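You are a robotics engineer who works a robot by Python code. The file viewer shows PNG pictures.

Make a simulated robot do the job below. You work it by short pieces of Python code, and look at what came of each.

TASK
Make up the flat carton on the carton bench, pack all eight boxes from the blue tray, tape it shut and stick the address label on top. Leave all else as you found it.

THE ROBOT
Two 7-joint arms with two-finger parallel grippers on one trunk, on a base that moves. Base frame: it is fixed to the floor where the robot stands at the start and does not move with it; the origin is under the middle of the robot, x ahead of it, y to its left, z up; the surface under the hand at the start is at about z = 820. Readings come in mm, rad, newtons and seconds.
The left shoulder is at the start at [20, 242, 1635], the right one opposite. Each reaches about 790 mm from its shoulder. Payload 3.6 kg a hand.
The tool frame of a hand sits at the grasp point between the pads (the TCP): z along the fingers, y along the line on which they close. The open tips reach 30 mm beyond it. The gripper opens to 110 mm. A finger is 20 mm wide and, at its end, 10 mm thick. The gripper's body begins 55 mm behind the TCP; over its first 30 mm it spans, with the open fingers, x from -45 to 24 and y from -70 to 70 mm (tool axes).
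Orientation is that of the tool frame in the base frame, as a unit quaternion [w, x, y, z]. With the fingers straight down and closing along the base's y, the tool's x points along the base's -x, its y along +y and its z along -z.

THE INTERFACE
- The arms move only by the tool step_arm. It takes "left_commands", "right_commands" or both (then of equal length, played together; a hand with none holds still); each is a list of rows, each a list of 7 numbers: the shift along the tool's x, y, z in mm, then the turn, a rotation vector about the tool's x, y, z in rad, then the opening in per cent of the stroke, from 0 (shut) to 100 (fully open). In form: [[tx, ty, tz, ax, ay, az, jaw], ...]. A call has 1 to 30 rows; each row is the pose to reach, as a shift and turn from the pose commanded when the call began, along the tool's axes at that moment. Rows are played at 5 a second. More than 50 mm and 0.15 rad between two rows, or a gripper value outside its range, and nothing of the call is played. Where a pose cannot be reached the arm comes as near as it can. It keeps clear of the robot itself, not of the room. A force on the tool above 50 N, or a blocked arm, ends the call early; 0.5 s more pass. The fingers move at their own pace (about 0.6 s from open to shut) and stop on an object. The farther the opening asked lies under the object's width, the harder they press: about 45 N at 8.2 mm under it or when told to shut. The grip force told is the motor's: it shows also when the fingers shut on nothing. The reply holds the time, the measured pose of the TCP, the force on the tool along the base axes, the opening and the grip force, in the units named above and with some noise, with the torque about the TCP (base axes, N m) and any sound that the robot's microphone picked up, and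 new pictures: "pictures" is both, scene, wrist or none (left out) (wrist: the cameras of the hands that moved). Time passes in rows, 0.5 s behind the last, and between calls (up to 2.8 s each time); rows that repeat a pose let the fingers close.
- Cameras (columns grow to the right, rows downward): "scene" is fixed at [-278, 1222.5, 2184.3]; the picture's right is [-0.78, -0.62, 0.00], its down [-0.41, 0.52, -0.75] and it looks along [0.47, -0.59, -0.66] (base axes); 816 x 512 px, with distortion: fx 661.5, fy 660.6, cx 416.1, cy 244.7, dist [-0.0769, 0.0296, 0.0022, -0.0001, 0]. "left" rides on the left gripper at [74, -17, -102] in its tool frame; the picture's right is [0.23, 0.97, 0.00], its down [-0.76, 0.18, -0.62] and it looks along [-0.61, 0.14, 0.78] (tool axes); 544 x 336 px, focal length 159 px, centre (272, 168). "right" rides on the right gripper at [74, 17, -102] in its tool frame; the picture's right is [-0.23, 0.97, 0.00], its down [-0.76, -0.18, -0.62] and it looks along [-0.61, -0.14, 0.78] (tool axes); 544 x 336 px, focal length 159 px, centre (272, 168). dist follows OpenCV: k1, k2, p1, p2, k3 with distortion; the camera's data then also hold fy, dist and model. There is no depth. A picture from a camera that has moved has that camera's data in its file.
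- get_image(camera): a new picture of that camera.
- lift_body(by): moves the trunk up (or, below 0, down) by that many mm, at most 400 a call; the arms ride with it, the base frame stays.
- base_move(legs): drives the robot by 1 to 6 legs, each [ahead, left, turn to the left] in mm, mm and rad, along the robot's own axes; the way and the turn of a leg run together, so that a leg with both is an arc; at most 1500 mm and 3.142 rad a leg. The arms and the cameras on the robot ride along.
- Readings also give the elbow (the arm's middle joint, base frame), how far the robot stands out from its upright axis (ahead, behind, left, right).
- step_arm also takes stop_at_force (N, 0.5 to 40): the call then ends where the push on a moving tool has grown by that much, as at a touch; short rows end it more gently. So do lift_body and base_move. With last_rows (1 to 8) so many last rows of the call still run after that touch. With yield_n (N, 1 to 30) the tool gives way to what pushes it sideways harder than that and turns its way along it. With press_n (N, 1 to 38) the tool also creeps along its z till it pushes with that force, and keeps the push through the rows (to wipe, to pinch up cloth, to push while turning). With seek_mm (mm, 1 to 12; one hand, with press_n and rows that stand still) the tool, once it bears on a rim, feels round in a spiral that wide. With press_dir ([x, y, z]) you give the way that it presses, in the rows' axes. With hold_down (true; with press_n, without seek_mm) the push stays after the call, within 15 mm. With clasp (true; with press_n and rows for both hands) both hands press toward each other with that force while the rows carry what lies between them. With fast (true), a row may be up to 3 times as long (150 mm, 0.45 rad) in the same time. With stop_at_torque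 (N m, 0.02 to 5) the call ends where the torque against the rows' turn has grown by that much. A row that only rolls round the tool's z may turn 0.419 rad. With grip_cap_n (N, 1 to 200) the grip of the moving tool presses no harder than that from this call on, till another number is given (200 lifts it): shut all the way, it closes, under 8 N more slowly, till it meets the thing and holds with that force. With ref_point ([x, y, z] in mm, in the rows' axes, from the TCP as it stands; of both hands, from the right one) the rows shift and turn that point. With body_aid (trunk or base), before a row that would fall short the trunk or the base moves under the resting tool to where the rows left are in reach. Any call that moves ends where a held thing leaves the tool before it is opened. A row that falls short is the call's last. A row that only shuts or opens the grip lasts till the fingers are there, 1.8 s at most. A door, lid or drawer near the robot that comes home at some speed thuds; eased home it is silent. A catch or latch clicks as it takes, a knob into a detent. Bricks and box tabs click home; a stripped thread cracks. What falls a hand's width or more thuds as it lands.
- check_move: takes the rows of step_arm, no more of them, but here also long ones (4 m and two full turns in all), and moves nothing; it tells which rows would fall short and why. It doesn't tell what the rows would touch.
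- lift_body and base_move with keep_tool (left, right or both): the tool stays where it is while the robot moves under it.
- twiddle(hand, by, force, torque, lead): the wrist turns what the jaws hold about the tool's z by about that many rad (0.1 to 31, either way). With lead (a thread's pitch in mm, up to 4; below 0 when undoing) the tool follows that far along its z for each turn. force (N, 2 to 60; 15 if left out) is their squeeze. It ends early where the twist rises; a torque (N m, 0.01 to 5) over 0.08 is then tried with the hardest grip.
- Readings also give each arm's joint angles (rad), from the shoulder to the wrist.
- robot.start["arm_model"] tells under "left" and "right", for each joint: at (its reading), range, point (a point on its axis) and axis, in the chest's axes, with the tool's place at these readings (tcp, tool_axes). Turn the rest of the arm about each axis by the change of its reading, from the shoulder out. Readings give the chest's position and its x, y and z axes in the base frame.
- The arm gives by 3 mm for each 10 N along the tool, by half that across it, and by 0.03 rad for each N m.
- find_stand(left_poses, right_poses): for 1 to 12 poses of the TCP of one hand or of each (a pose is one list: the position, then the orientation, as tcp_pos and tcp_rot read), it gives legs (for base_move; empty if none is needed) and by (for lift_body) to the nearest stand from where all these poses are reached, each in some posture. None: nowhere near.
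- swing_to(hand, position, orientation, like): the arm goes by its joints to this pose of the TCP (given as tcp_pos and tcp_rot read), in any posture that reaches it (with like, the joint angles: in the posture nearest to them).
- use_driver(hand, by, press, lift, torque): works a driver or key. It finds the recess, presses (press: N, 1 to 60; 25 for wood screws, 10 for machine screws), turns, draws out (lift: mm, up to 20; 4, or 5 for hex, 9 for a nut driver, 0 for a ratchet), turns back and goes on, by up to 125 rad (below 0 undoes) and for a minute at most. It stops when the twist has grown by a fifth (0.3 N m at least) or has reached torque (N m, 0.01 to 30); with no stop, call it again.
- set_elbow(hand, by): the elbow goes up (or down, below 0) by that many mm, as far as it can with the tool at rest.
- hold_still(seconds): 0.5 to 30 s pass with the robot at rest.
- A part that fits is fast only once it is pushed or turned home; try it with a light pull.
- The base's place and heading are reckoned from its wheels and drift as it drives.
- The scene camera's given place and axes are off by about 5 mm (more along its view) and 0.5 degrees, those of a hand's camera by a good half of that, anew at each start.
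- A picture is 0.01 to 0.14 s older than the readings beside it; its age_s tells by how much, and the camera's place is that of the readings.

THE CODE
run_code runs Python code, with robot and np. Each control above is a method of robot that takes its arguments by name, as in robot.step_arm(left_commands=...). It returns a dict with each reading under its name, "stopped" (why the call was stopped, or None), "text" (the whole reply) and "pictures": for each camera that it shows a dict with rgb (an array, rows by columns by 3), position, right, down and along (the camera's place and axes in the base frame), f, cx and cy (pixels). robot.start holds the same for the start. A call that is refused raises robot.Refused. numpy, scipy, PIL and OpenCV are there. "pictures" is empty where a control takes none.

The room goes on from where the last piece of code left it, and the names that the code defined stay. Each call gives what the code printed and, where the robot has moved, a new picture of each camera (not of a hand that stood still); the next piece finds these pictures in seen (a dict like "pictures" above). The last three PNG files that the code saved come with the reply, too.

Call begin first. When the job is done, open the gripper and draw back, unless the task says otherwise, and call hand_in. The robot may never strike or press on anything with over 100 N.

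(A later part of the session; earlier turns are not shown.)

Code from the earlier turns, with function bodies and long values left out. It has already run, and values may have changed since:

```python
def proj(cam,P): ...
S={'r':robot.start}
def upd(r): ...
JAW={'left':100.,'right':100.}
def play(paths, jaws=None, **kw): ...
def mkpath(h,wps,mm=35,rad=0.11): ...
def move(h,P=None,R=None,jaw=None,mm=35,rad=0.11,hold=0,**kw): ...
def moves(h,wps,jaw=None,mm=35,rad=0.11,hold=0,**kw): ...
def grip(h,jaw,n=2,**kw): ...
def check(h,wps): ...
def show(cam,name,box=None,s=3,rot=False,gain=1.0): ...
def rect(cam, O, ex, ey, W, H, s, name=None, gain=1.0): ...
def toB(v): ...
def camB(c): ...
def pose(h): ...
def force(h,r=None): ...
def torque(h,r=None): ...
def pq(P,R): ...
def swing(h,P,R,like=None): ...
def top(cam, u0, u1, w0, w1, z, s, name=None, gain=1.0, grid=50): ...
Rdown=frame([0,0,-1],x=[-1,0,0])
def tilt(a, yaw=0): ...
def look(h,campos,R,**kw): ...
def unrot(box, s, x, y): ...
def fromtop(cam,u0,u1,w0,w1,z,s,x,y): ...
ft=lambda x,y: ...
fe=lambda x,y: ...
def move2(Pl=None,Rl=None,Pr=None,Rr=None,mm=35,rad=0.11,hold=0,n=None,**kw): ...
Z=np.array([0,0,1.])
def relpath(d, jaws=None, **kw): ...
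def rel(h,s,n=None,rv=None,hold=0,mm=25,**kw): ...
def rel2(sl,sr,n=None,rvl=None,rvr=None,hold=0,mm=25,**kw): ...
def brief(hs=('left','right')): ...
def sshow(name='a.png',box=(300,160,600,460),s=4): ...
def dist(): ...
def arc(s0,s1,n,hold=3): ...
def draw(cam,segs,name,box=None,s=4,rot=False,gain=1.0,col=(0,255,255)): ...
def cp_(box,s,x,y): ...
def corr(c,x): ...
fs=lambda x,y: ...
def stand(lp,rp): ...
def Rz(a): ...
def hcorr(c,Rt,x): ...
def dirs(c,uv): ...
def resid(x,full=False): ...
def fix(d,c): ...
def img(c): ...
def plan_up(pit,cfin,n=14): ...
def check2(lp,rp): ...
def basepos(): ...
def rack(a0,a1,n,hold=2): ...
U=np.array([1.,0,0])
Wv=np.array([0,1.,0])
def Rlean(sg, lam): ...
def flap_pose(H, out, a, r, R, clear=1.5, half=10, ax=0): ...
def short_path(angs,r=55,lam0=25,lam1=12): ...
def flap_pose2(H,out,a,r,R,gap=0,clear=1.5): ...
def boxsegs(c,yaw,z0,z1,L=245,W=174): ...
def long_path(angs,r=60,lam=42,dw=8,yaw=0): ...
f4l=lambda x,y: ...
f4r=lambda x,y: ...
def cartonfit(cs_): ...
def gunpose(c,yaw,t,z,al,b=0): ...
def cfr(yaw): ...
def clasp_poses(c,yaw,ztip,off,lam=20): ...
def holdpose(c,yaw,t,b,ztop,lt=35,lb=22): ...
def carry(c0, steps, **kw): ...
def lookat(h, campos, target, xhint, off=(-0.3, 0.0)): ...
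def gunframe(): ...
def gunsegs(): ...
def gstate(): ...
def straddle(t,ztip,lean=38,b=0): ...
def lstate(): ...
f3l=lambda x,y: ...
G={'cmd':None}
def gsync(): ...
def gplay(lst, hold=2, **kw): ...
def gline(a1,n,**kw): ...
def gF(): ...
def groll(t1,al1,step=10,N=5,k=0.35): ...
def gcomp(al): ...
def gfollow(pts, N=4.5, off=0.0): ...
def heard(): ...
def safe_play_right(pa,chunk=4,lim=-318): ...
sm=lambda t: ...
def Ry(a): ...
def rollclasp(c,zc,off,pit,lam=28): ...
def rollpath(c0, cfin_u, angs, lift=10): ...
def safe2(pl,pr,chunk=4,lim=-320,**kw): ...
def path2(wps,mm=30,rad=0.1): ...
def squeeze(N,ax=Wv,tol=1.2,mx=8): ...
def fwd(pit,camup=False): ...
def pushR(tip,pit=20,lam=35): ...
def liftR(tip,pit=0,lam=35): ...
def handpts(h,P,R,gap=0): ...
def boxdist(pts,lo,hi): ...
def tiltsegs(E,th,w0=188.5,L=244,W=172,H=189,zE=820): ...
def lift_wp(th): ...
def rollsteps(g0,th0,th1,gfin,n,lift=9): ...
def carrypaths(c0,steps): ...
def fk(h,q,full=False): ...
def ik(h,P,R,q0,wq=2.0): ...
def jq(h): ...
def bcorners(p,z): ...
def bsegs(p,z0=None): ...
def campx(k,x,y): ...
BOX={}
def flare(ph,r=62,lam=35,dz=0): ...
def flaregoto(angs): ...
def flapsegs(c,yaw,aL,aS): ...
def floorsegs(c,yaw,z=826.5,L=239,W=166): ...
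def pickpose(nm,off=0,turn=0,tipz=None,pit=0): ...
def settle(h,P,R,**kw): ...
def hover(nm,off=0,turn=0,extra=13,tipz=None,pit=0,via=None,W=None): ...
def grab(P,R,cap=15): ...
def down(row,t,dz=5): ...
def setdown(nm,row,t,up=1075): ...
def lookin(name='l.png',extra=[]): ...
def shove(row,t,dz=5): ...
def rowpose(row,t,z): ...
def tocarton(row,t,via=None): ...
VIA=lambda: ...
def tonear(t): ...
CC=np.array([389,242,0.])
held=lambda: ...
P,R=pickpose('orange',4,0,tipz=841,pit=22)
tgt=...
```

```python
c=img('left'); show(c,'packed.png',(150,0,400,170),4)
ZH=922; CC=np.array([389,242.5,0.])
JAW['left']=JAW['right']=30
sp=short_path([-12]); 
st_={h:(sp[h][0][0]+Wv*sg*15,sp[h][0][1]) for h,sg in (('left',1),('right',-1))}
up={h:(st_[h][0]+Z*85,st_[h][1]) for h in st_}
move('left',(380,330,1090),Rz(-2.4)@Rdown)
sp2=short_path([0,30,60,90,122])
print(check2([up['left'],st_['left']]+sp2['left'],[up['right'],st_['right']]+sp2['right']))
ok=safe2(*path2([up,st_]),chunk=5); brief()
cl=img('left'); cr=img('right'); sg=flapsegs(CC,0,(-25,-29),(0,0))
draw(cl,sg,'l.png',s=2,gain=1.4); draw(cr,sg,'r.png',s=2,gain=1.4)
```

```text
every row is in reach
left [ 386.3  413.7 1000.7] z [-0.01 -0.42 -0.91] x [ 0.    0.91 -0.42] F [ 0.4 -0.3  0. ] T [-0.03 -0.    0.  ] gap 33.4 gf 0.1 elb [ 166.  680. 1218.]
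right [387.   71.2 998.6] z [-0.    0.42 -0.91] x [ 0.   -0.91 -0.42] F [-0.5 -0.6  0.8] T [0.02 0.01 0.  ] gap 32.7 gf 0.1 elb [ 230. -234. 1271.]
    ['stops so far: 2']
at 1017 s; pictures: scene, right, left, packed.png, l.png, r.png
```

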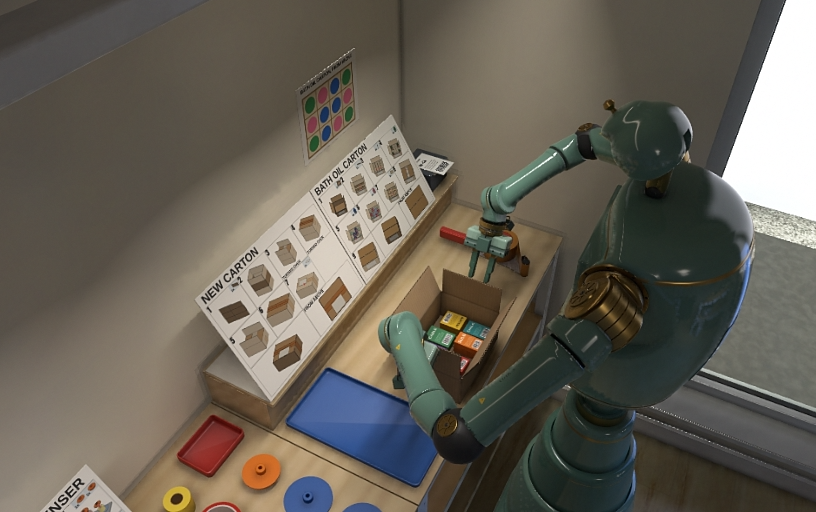

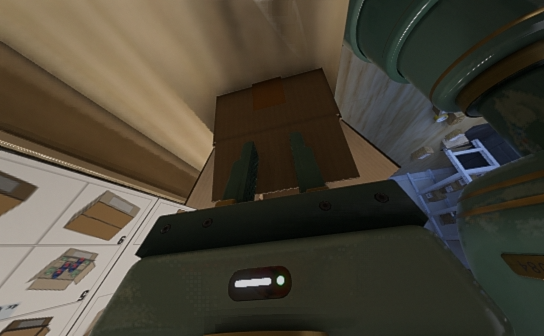

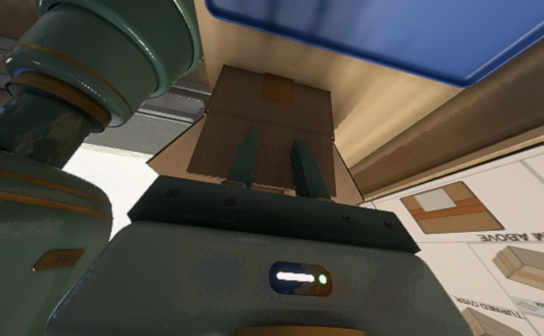

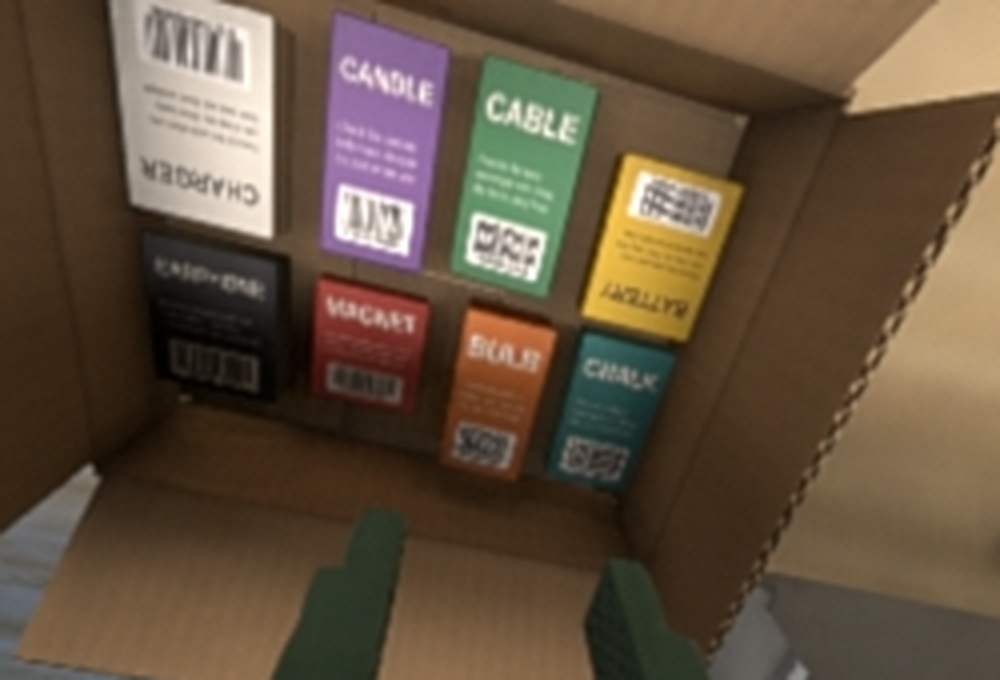

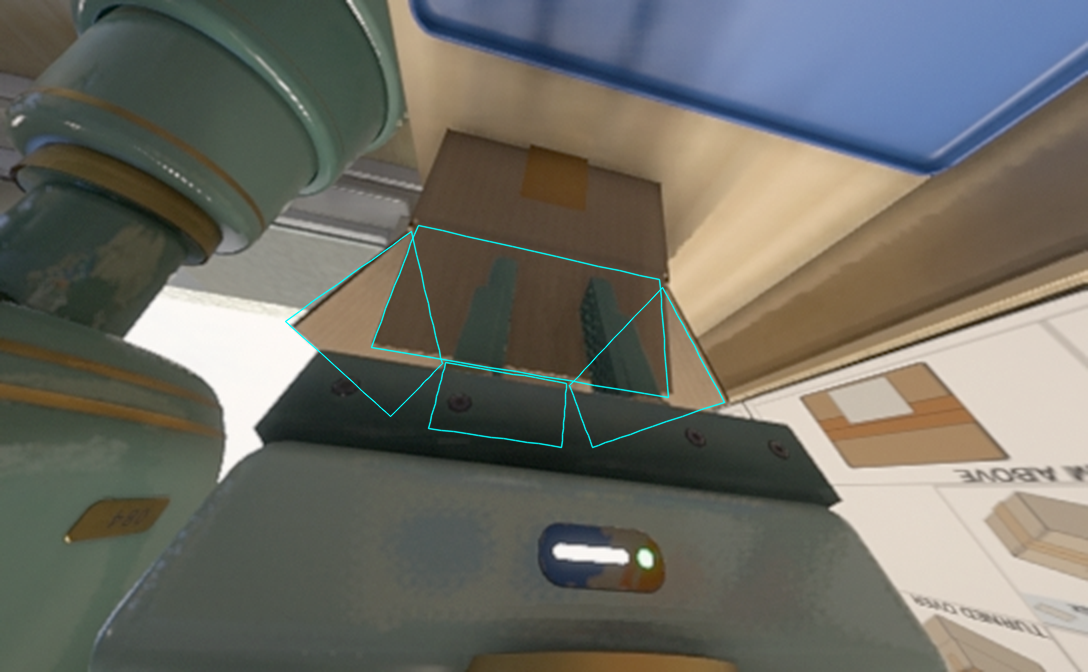

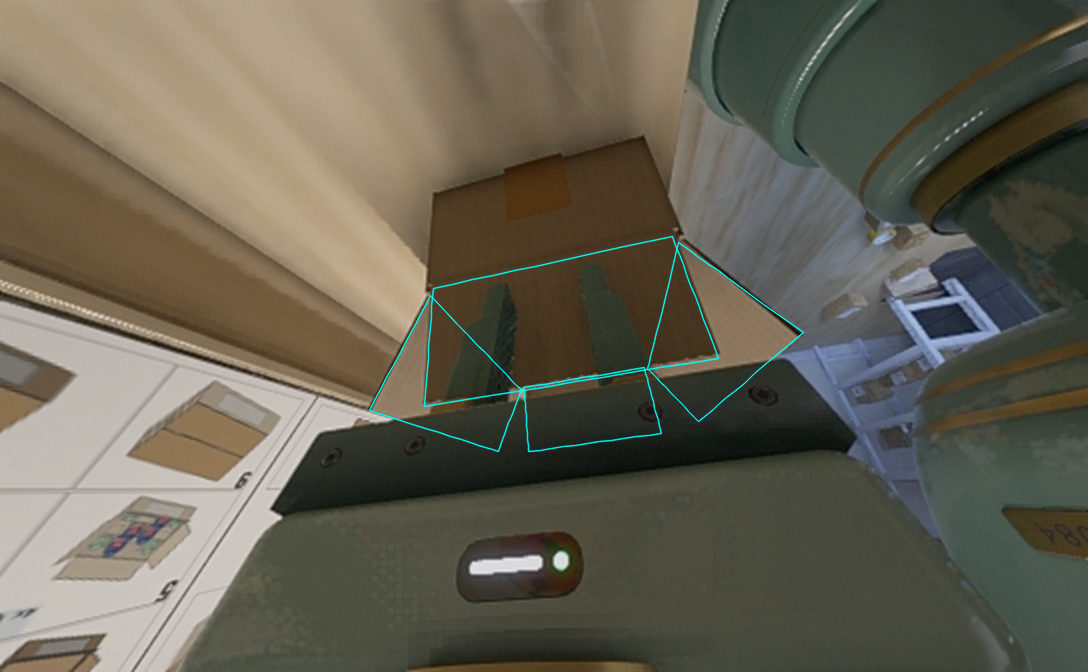

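```python
def runpath(sp,hold=2):
    r=play({h:sp[h]+[sp[h][-1]]*hold for h in sp}); brief()
sp=short_path([-12]); move2(*sp['left'][0],*sp['right'][0],mm=8)
runpath(short_path(np.arange(-8,61,4.)))
sshow('s.png',(360,230,540,420),4)
runpath(short_path(np.arange(64,121,4.)),hold=3)
sshow('s2.png',(360,230,540,420),4)
```

```text
left [390.2 328.3 981.6] z [ 0.   -0.28 -0.96] x [ 0.    0.96 -0.28] F [0.9 3.5 1.8] T [ 0.04 -0.06  0.07] gap 33.4 gf 0.1 elb [ 218.  612. 1191.]
right [389.7 159.4 980.3] z [ 0.    0.28 -0.96] x [ 0.01 -0.96 -0.28] F [ 0.  -2.5  2.5] T [-0.02  0.06  0.03] gap 32.7 gf 0.2 elb [ 289. -151. 1263.]
    ['stops so far: 2']
left [388.7 314.9 931.5] z [-0.   -0.21 -0.98] x [ 0.    0.98 -0.21] F [ 2.2 -2.4  3.7] T [-0.04  0.02 -0.03] gap 33.2 gf 0.1 elb [ 219.  588. 1171.]
right [389.3 167.9 934.5] z [ 0.    0.21 -0.98] x [ 0.   -0.98 -0.21] F [1.4 0.8 3.7] T [-0.01 -0.09  0.02] gap 32.7 gf 0.4 elb [ 286. -116. 1237.]
    ['stops so far: 2']
at 1026 s; pictures: scene, right, left, s.png, s2.png
```

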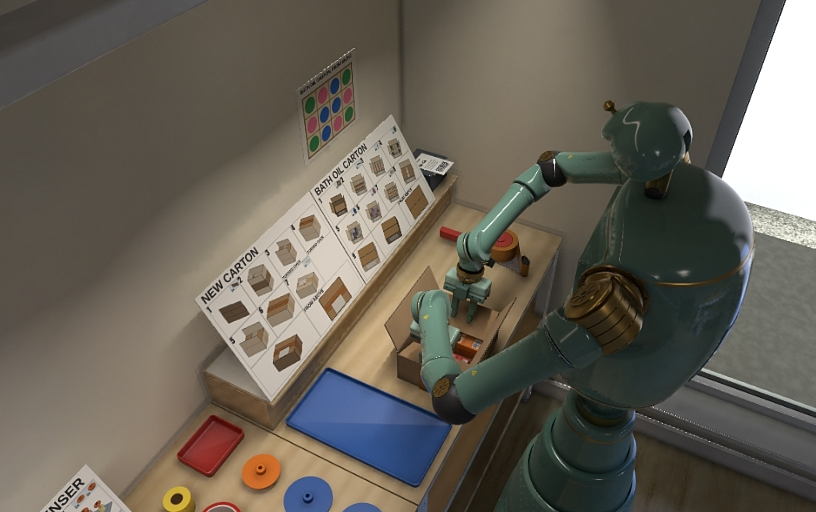

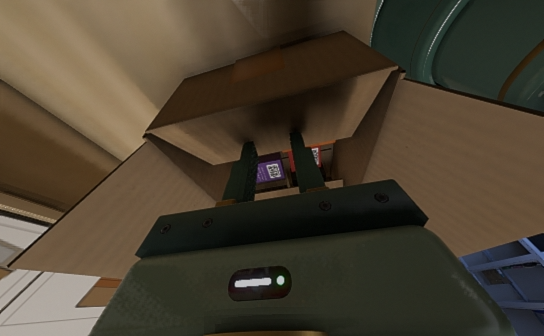

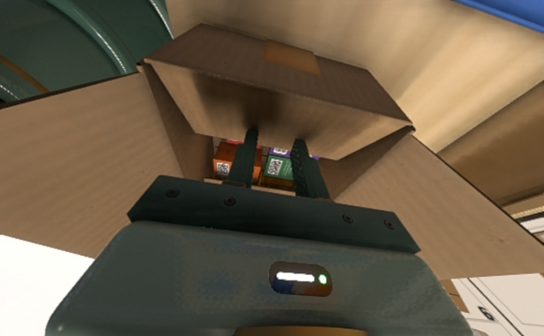

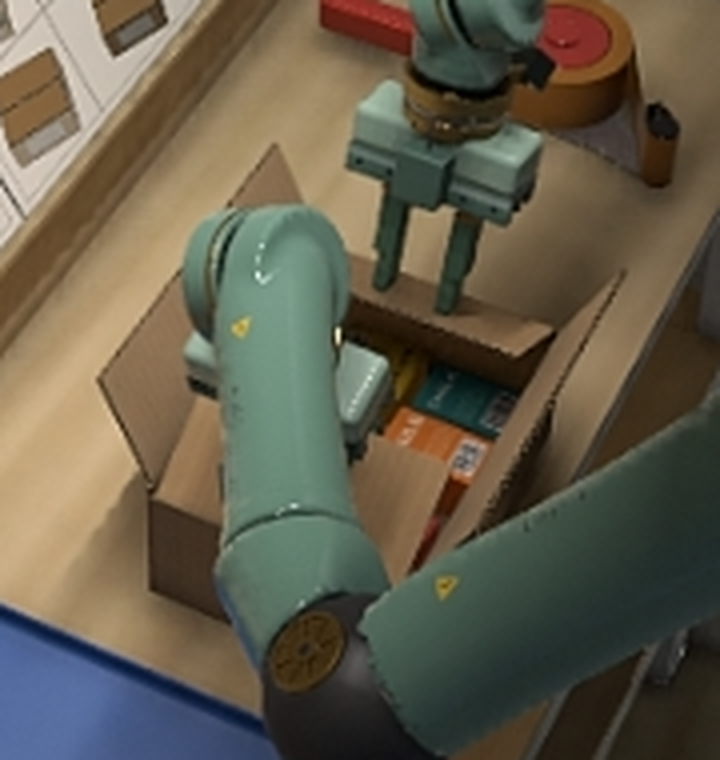

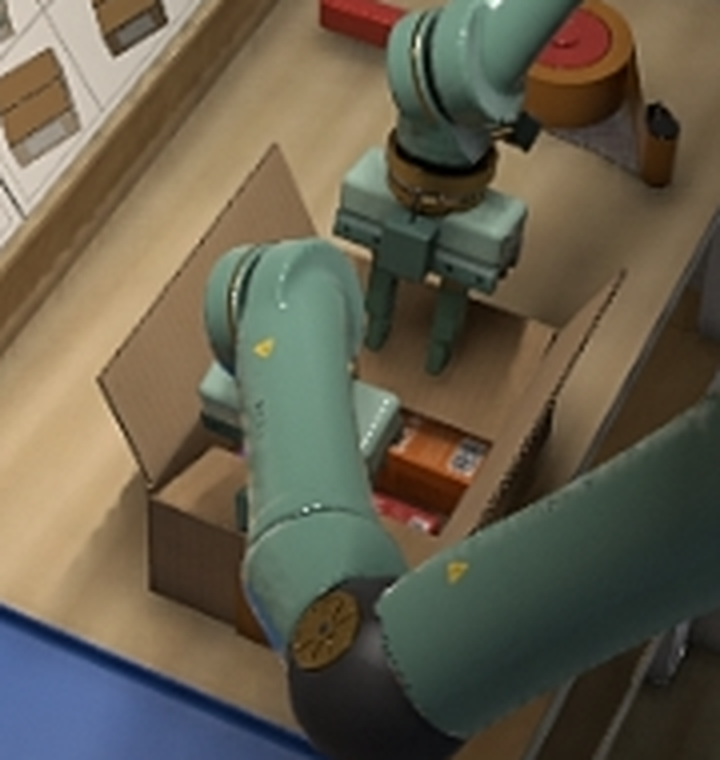

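```python
runpath(short_path(np.arange(114,71,-6.)))
rel2(Z*40+Wv*20,Z*40-Wv*20,hold=1)
cl=img('left'); cr=img('right'); sg=flapsegs(CC,0,(-25,-29),(90,90))
draw(cl,sg,'l.png',box=(100,0,450,200),s=3.5,gain=1.4); draw(cr,sg,'r.png',box=(100,0,450,200),s=3.5,gain=1.4)
cs=img('scene'); draw(cs,sg,'s.png',box=(360,230,540,420),s=5,gain=1.3)
```

```text
left [388.3 320.1 967.3] z [-0.   -0.25 -0.97] x [ 0.    0.97 -0.25] F [ 0.1 -0.4  0.4] T [-0.01 -0.03  0.01] gap 33.3 gf 0.1 elb [ 220.  600. 1186.]
right [388.7 164.4 967.6] z [-0.01  0.25 -0.97] x [-0.   -0.97 -0.25] F [0.1 0.2 0.5] T [-0.01 -0.03  0.02] gap 32.7 gf 0.0 elb [ 289. -133. 1252.]
    ['stops so far: 2']
at 1029 s; pictures: scene, right, left, l.png, r.png, s.png
```

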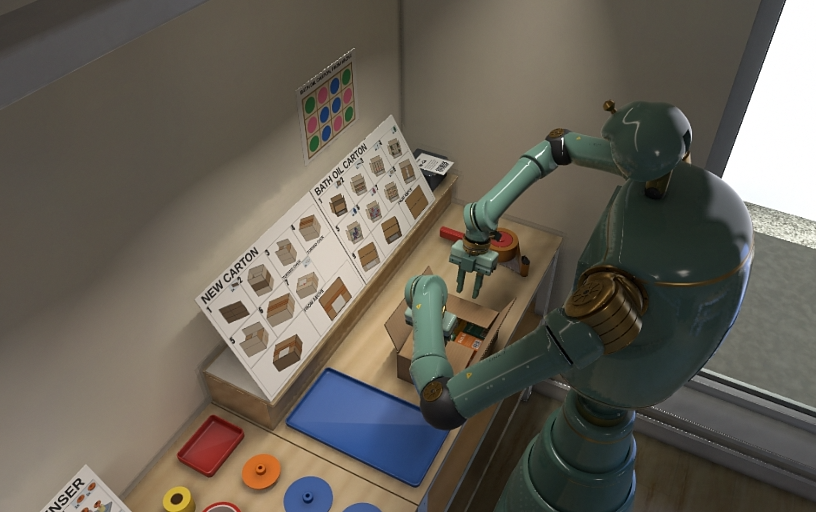

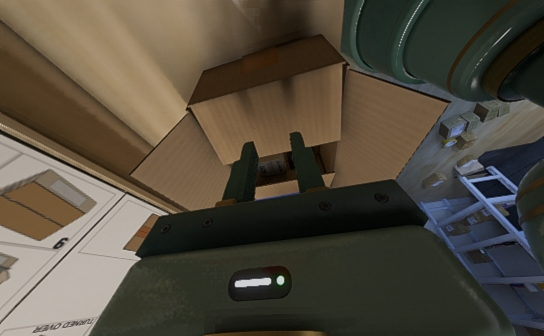

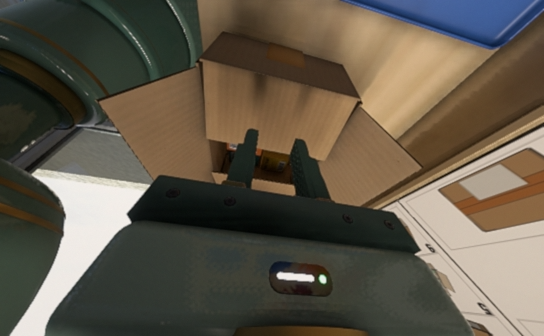

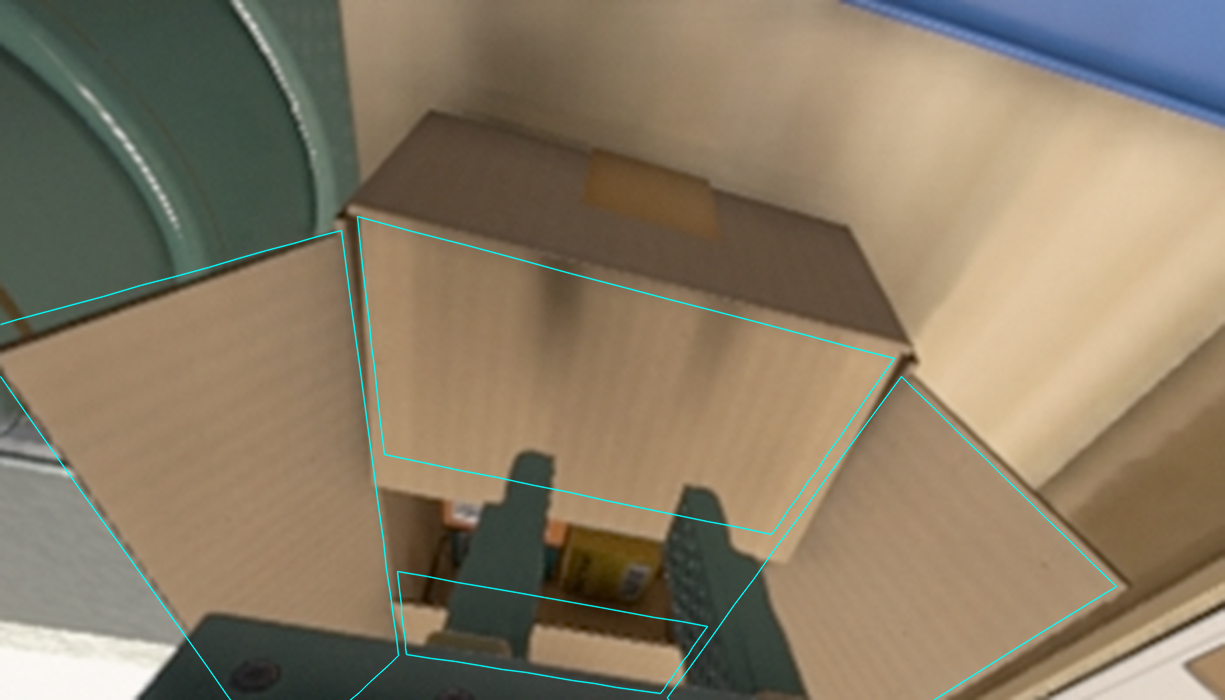

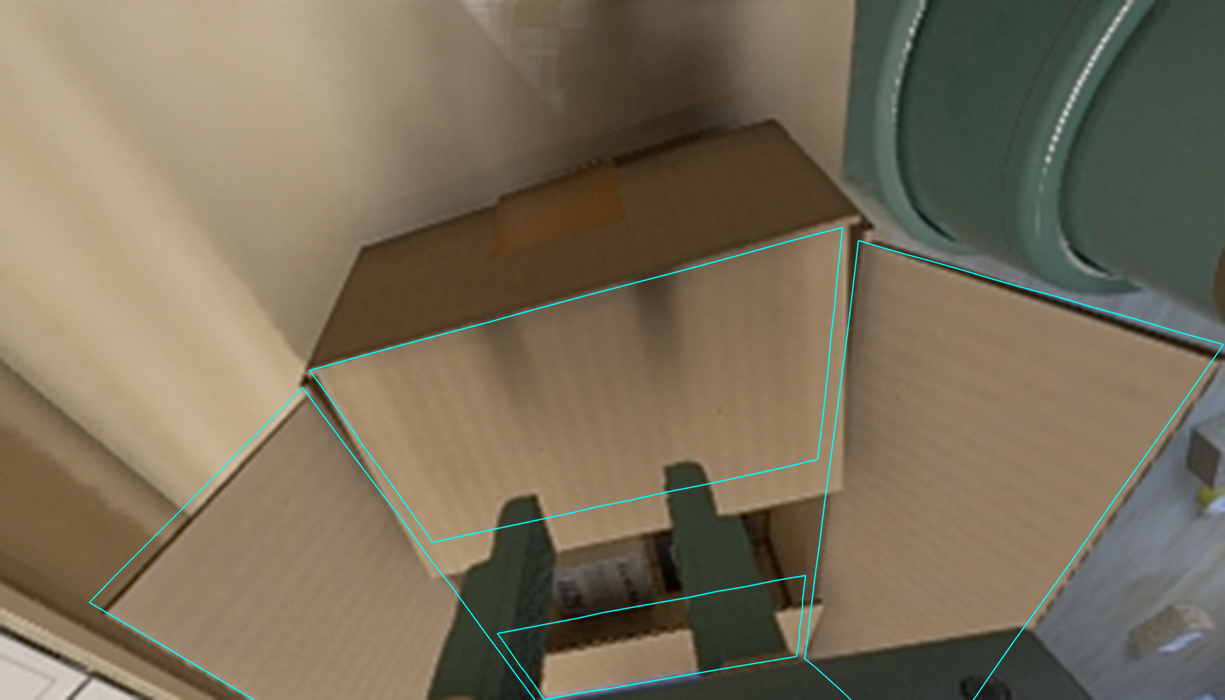

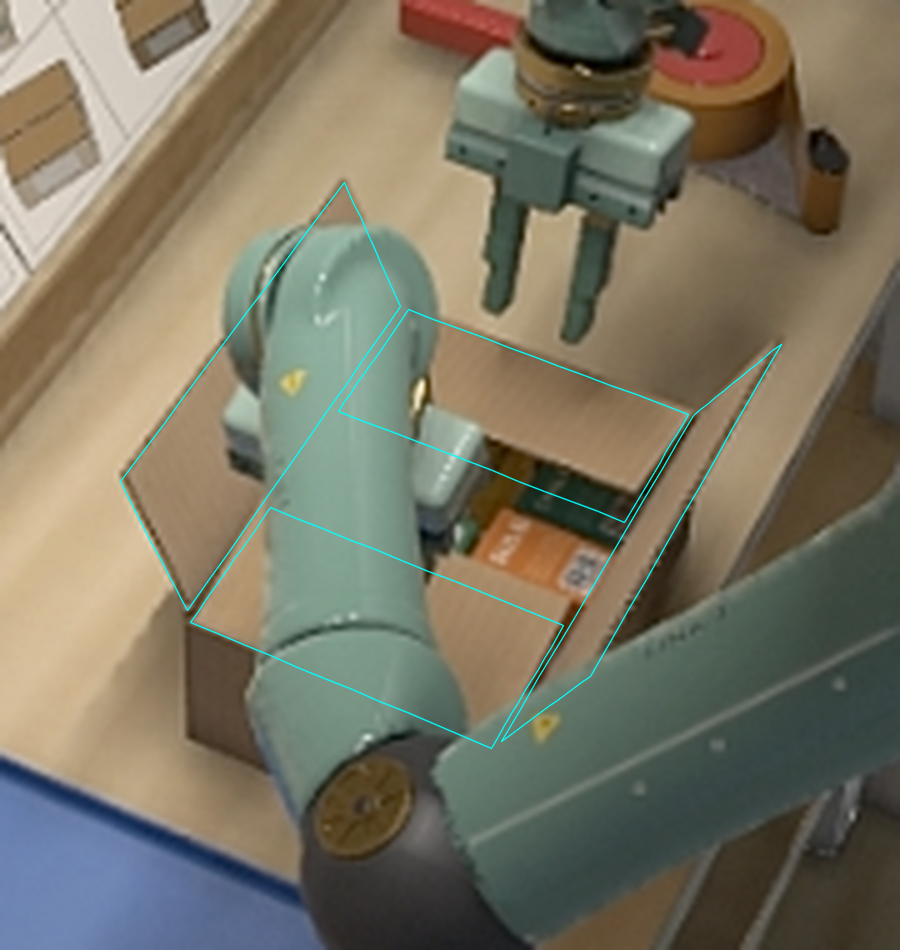

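```python
def flapang(cam,px,sg):
    best=[]
    for a in np.arange(50,120,0.5):
        H=CC+Wv*sg*121+Z*922; d=(Z*np.cos(np.radians(a))-Wv*sg*np.sin(np.radians(a)))*83.5+(Z*np.sin(np.radians(a))+Wv*sg*np.cos(np.radians(a)))*1.5
        q=proj(cam,[H+d-U*81,H+d+U*81]); n=q[1]-q[0]; n=np.array([-n[1],n[0]])/np.linalg.norm(n)
        best.append((sum(abs((np.array(p)-q[0])@n) for p in px),a))
    return min(best)
b=(100,0,450,200)
print(flapang(cl,[cp_(b,3.5,378,485),cp_(b,3.5,792,562)],1),flapang(cr,[cp_(b,3.5,432,577),cp_(b,3.5,842,488)],-1))
print(flapang(cl,[cp_(b,3.5,440,610),cp_(b,3.5,660,647)],-1),flapang(cr,[cp_(b,3.5,560,655),cp_(b,3.5,822,605)],1))
```

```text
(np.float64(1.449061011808737), np.float64(78.5)) (np.float64(1.1975095844544845), np.float64(78.0))
(np.float64(0.25332858642136424), np.float64(79.5)) (np.float64(0.7943343286912498), np.float64(79.0))
at 1029 s; pictures: none, as the robot has not moved
```

```python
sp=short_path([74]); move2(*sp['left'][0],*sp['right'][0],mm=15)
runpath(short_path(list(np.arange(80,121,5.))+[123,126,129,131]),hold=3)
runpath(short_path(np.arange(124,71,-7.)))
rel2(Z*40+Wv*20,Z*40-Wv*20,hold=1)
cl=img('left'); cr=img('right'); sg=flapsegs(CC,0,(-25,-29),(89,89))
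draw(cl,sg,'l.png',box=(100,0,450,200),s=3.5,gain=1.4); draw(cr,sg,'r.png',box=(100,0,450,200),s=3.5,gain=1.4)
```

```text
left [390.  322.2 926.3] z [ 0.   -0.21 -0.98] x [-0.01  0.98 -0.21] F [ 0.1 -2.1  3. ] T [-0.07  0.03  0.05] gap 33.3 gf 0.1 elb [ 215.  588. 1169.]
right [389.4 163.6 923.3] z [ 0.    0.22 -0.98] x [ 0.   -0.98 -0.22] F [-0.4  3.5  5. ] T [ 0.15 -0.03  0.02] gap 32.7 gf 0.1 elb [ 281. -116. 1229.]
    ['stops so far: 2']
left [388.9 320.7 964.9] z [ 0.   -0.24 -0.97] x [ 0.01  0.97 -0.24] F [-0.7  0.6 -0.3] T [-0.02  0.02 -0.03] gap 33.3 gf 0.0 elb [ 220.  599. 1186.]
right [387.1 166.9 964.3] z [-0.    0.24 -0.97] x [ 0.   -0.97 -0.24] F [ 0.1 -0.3  0.8] T [ 0.01 -0.03  0.  ] gap 32.7 gf 0.0 elb [ 289. -128. 1255.]
    ['stops so far: 2']
at 1036 s; pictures: scene, left, l.png, r.png
```

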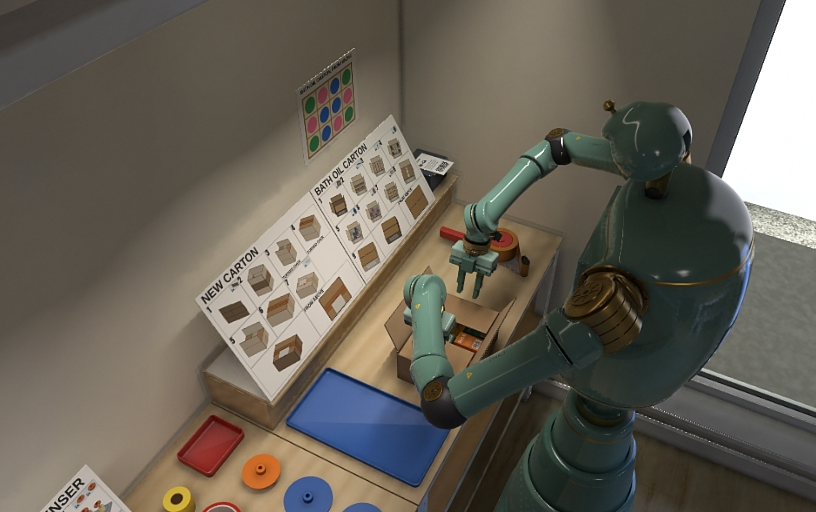

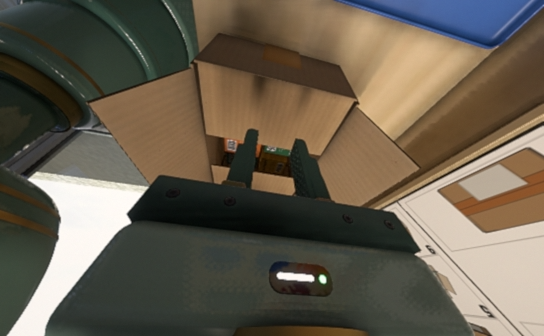

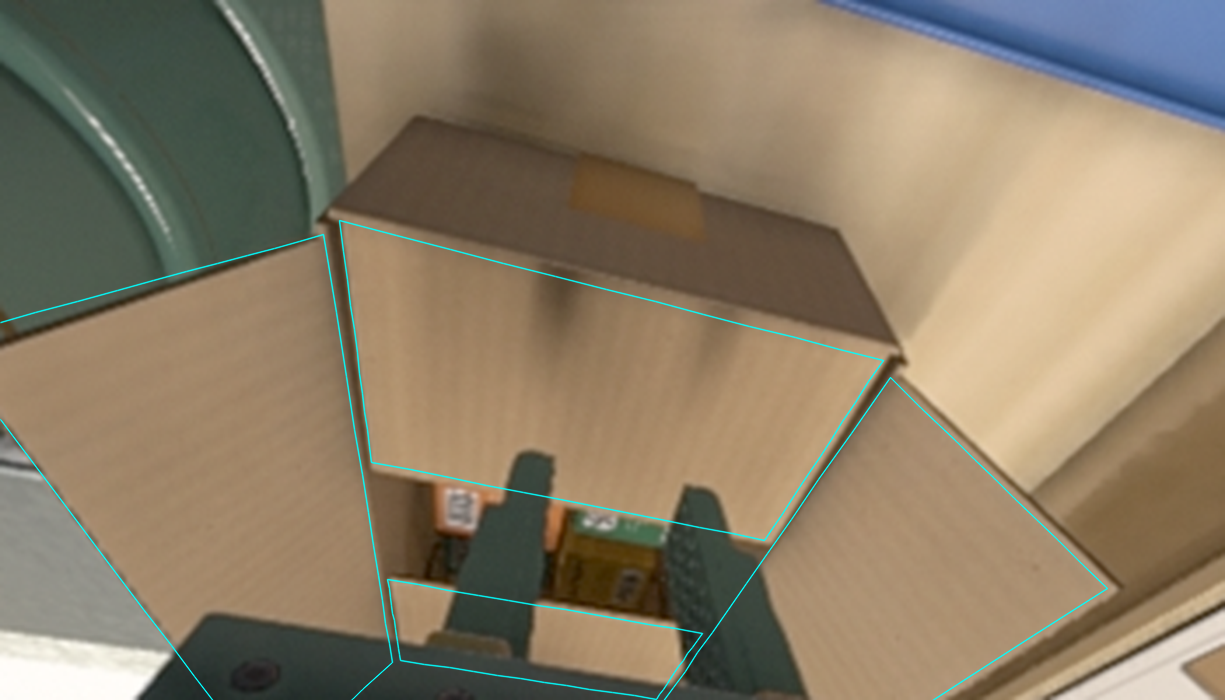

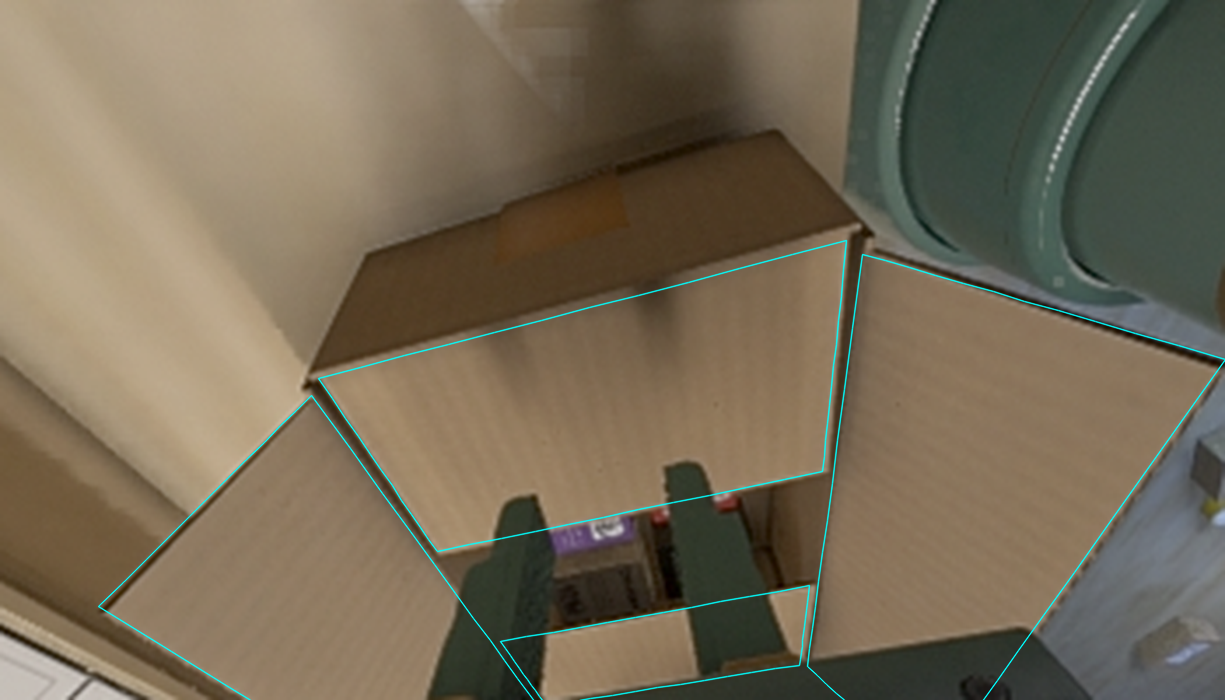

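```python
JAW['left']=JAW['right']=2
lp0=long_path([0])
s0={h:(lp0[h][0][0]+U*sg*56-Z*6,lp0[h][0][1]) for h,sg in (('left',1),('right',-1))}
u0={h:(s0[h][0]+Z*70,s0[h][1]) for h in s0}
mid={h:(pose(h)[0]+Z*75+Wv*sg*10,Rlean(sg,np.radians(28))) for h,sg in (('left',1),('right',-1))}
lp=long_path([0,45,90])
print(check2([mid['left'],u0['left'],s0['left']]+lp['left'],[mid['right'],u0['right'],s0['right']]+lp['right']))
pl,pr=path2([mid,u0,s0])
def segdist(pts,segs):
    Q=np.vstack([np.linspace(a,b,25) for a,b in segs]); return np.linalg.norm(pts[:,None]-Q[None],axis=2).min()
print(min(segdist(handpts('left',*p),sg) for p in pl),min(segdist(handpts('right',*p),sg) for p in pr),min(np.linalg.norm(handpts('left',*a)[:,None]-handpts('right',*b)[None],axis=2).min() for a,b in zip(pl,pr)))
```

```text
every row is in reach
19.299902868703555 15.289859388556518 123.74003889580317
at 1036 s; pictures: scene
```

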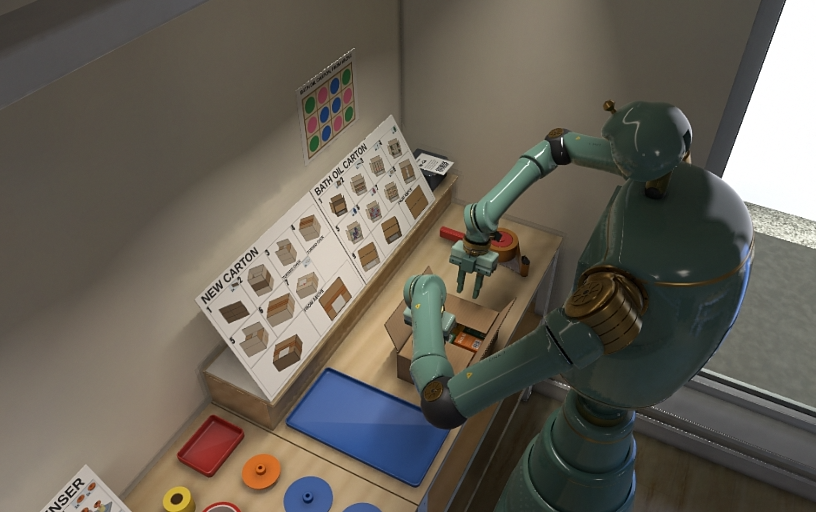

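```python
def lpath(angs,r=60):
    out={'left':[],'right':[]}
    for a in angs:
        dw=np.interp(a,[0,12,45,80],[-14,-7,-6,6]); p=long_path([a],r=r,dw=dw)
        for h in out: out[h]+=p[h]
    return out
lp0=lpath([0])
s0={h:(lp0[h][0][0]+U*sg*56-Z*6,lp0[h][0][1]) for h,sg in (('left',1),('right',-1))}
u0={h:(s0[h][0]+Z*70,s0[h][1]) for h in s0}
ok=safe2(*path2([mid,u0,s0]),chunk=6); brief()
if ok:
    move2(*lp0['left'][0],*lp0['right'][0],mm=4,hold=2); brief()
    sshow('s.png',(360,230,540,420),4)
    runpath(lpath(np.arange(4,51,4.)))
    cs=img('scene'); draw(cs,flapsegs(CC,0,(48,48),(89,89))+boxsegs(CC,0,820,820,L=244,W=172),'s2.png',box=(360,230,540,420),s=5,gain=1.3)
```

```text
left [543.9 246.7 998.9] z [ 0.   -0.67 -0.74] x [ 0.01  0.74 -0.67] F [-0.1  0.1  0.4] T [ 0.   -0.04  0.01] gap 2.2 gf 0.1 elb [ 280.  478. 1204.]
right [ 235.7  237.5 1000.8] z [-0.    0.67 -0.74] x [ 0.   -0.74 -0.67] F [-0.3  0.1  0.5] T [-0.02 -0.04  0.  ] gap 1.6 gf 0.0 elb [ 222. -175. 1189.]
    ['stops so far: 2']
left [ 488.3  251.2 1004.5] z [-0.   -0.67 -0.74] x [-0.    0.74 -0.67] F [ 1.5 -1.3 -1. ] T [ 0.01 -0.05 -0.01] gap 1.7 gf 0.1 elb [ 246.  538. 1177.]
right [ 288.9  235.4 1007.7] z [-0.    0.67 -0.74] x [-0.01 -0.74 -0.67] F [-2.5 -1.  -1.3] T [ 0.02 -0.   -0.03] gap 1.4 gf 0.0 elb [ 247. -169. 1217.]
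    ['stops so far: 2']
left [ 440.3  257.1 1000.7] z [ 0.01 -0.67 -0.74] x [-0.    0.74 -0.67] F [ 7.3 -2.9  2.1] T [-0.07 -0.17  0.11] gap 1.2 gf 0.0 elb [ 217.  571. 1165.]
right [ 335.2  229.3 1000.6] z [-0.    0.67 -0.74] x [ 0.   -0.74 -0.67] F [-6.4  0.6 -0.8] T [0.05 0.19 0.07] gap 0.8 gf 0.0 elb [ 263. -164. 1229.]
    ['stops so far: 2']
at 1047 s; pictures: scene, right, left, s.png, s2.png
```

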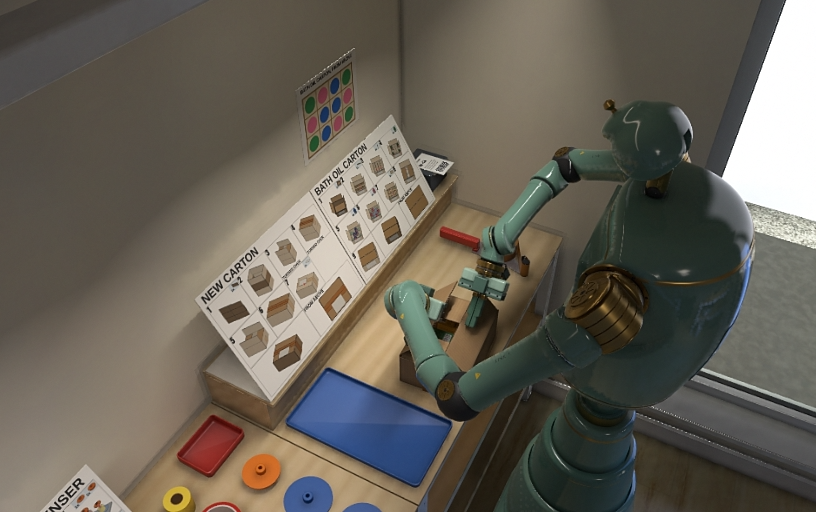

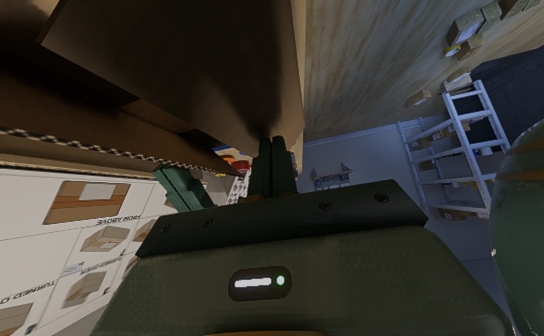

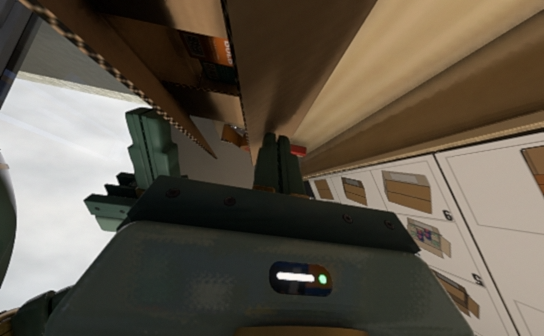

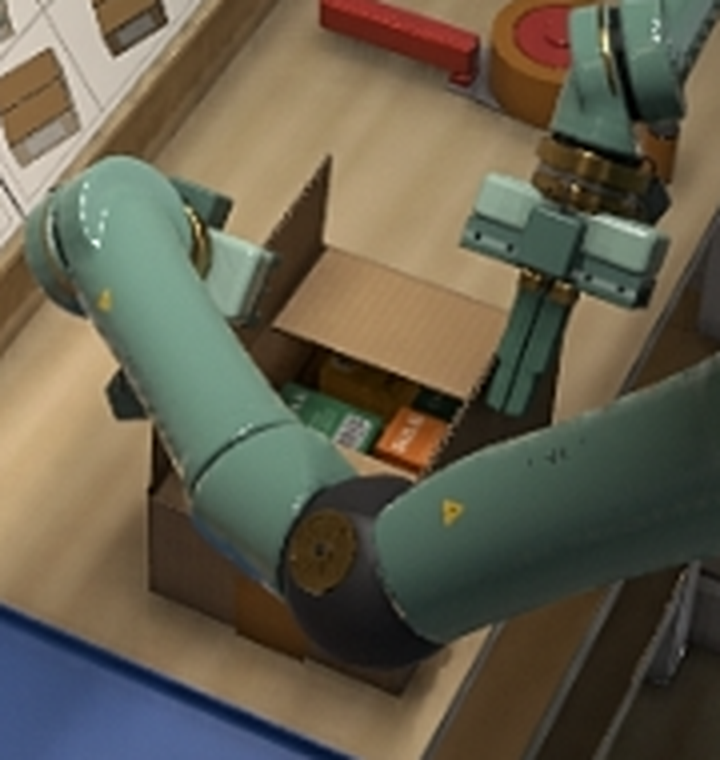

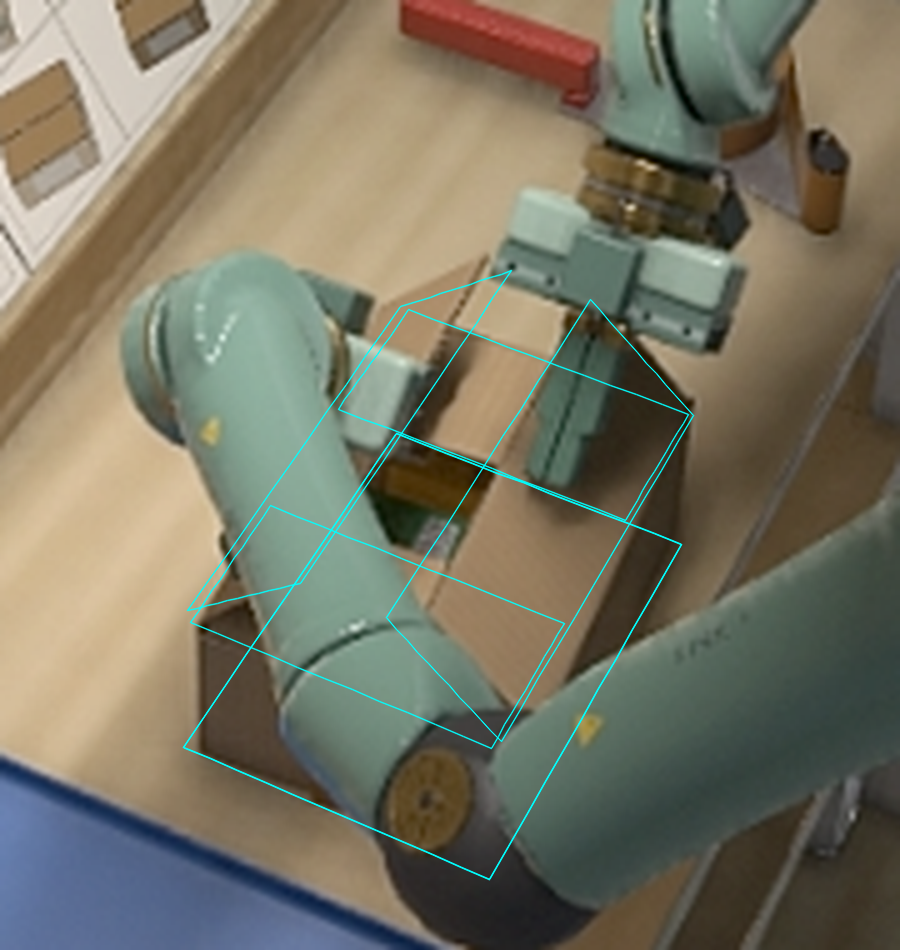

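```python
def lpath(angs,r=60,yaw=0.):
    out={'left':[],'right':[]}
    for a in angs:
        dw=np.interp(a,[0,12,45,80],[-14,-7,-6,6]); p=long_path([a],r=r,dw=dw,yaw=yaw*np.clip((a-48)/12,0,1))
        for h in out: out[h]+=p[h]
    return out
runpath(lpath(np.arange(52,77,3.),yaw=0.045))
sshow('s.png',(360,230,540,420),4)
runpath(lpath(np.arange(79,92,3.),yaw=0.045),hold=3)
cs=img('scene'); draw(cs,flapsegs(CC,0.045,(90,90),(89,89))+boxsegs(CC,0.045,820,820,L=244,W=172),'s2.png',box=(360,230,540,420),s=5,gain=1.3)
```

```text
left [416.3 268.2 974.3] z [ 0.03 -0.67 -0.74] x [-0.03  0.74 -0.67] F [ 3.7 -3.1  2.8] T [-0.14 -0.05  0.08] gap 1.7 gf 0.1 elb [ 193.  583. 1150.]
right [362.  216.9 974.6] z [-0.03  0.68 -0.74] x [ 0.04 -0.73 -0.68] F [-3.7  2.2  2.9] T [0.13 0.08 0.09] gap 1.3 gf 0.0 elb [ 258. -158. 1221.]
    ['stops so far: 2']
left [414.4 269.  955.4] z [ 0.03 -0.67 -0.75] x [-0.03  0.75 -0.67] F [ 1.1 -2.2  4.3] T [-0.15 -0.    0.03] gap 1.8 gf 0.1 elb [ 189.  578. 1146.]
right [365.5 212.7 956. ] z [-0.02  0.67 -0.75] x [ 0.03 -0.74 -0.67] F [-0.8  2.6  4.7] T [0.1  0.05 0.01] gap 1.4 gf 0.0 elb [ 256. -154. 1214.]
    ['stops so far: 2']
at 1051 s; pictures: scene, right, left, s.png, s2.png
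```

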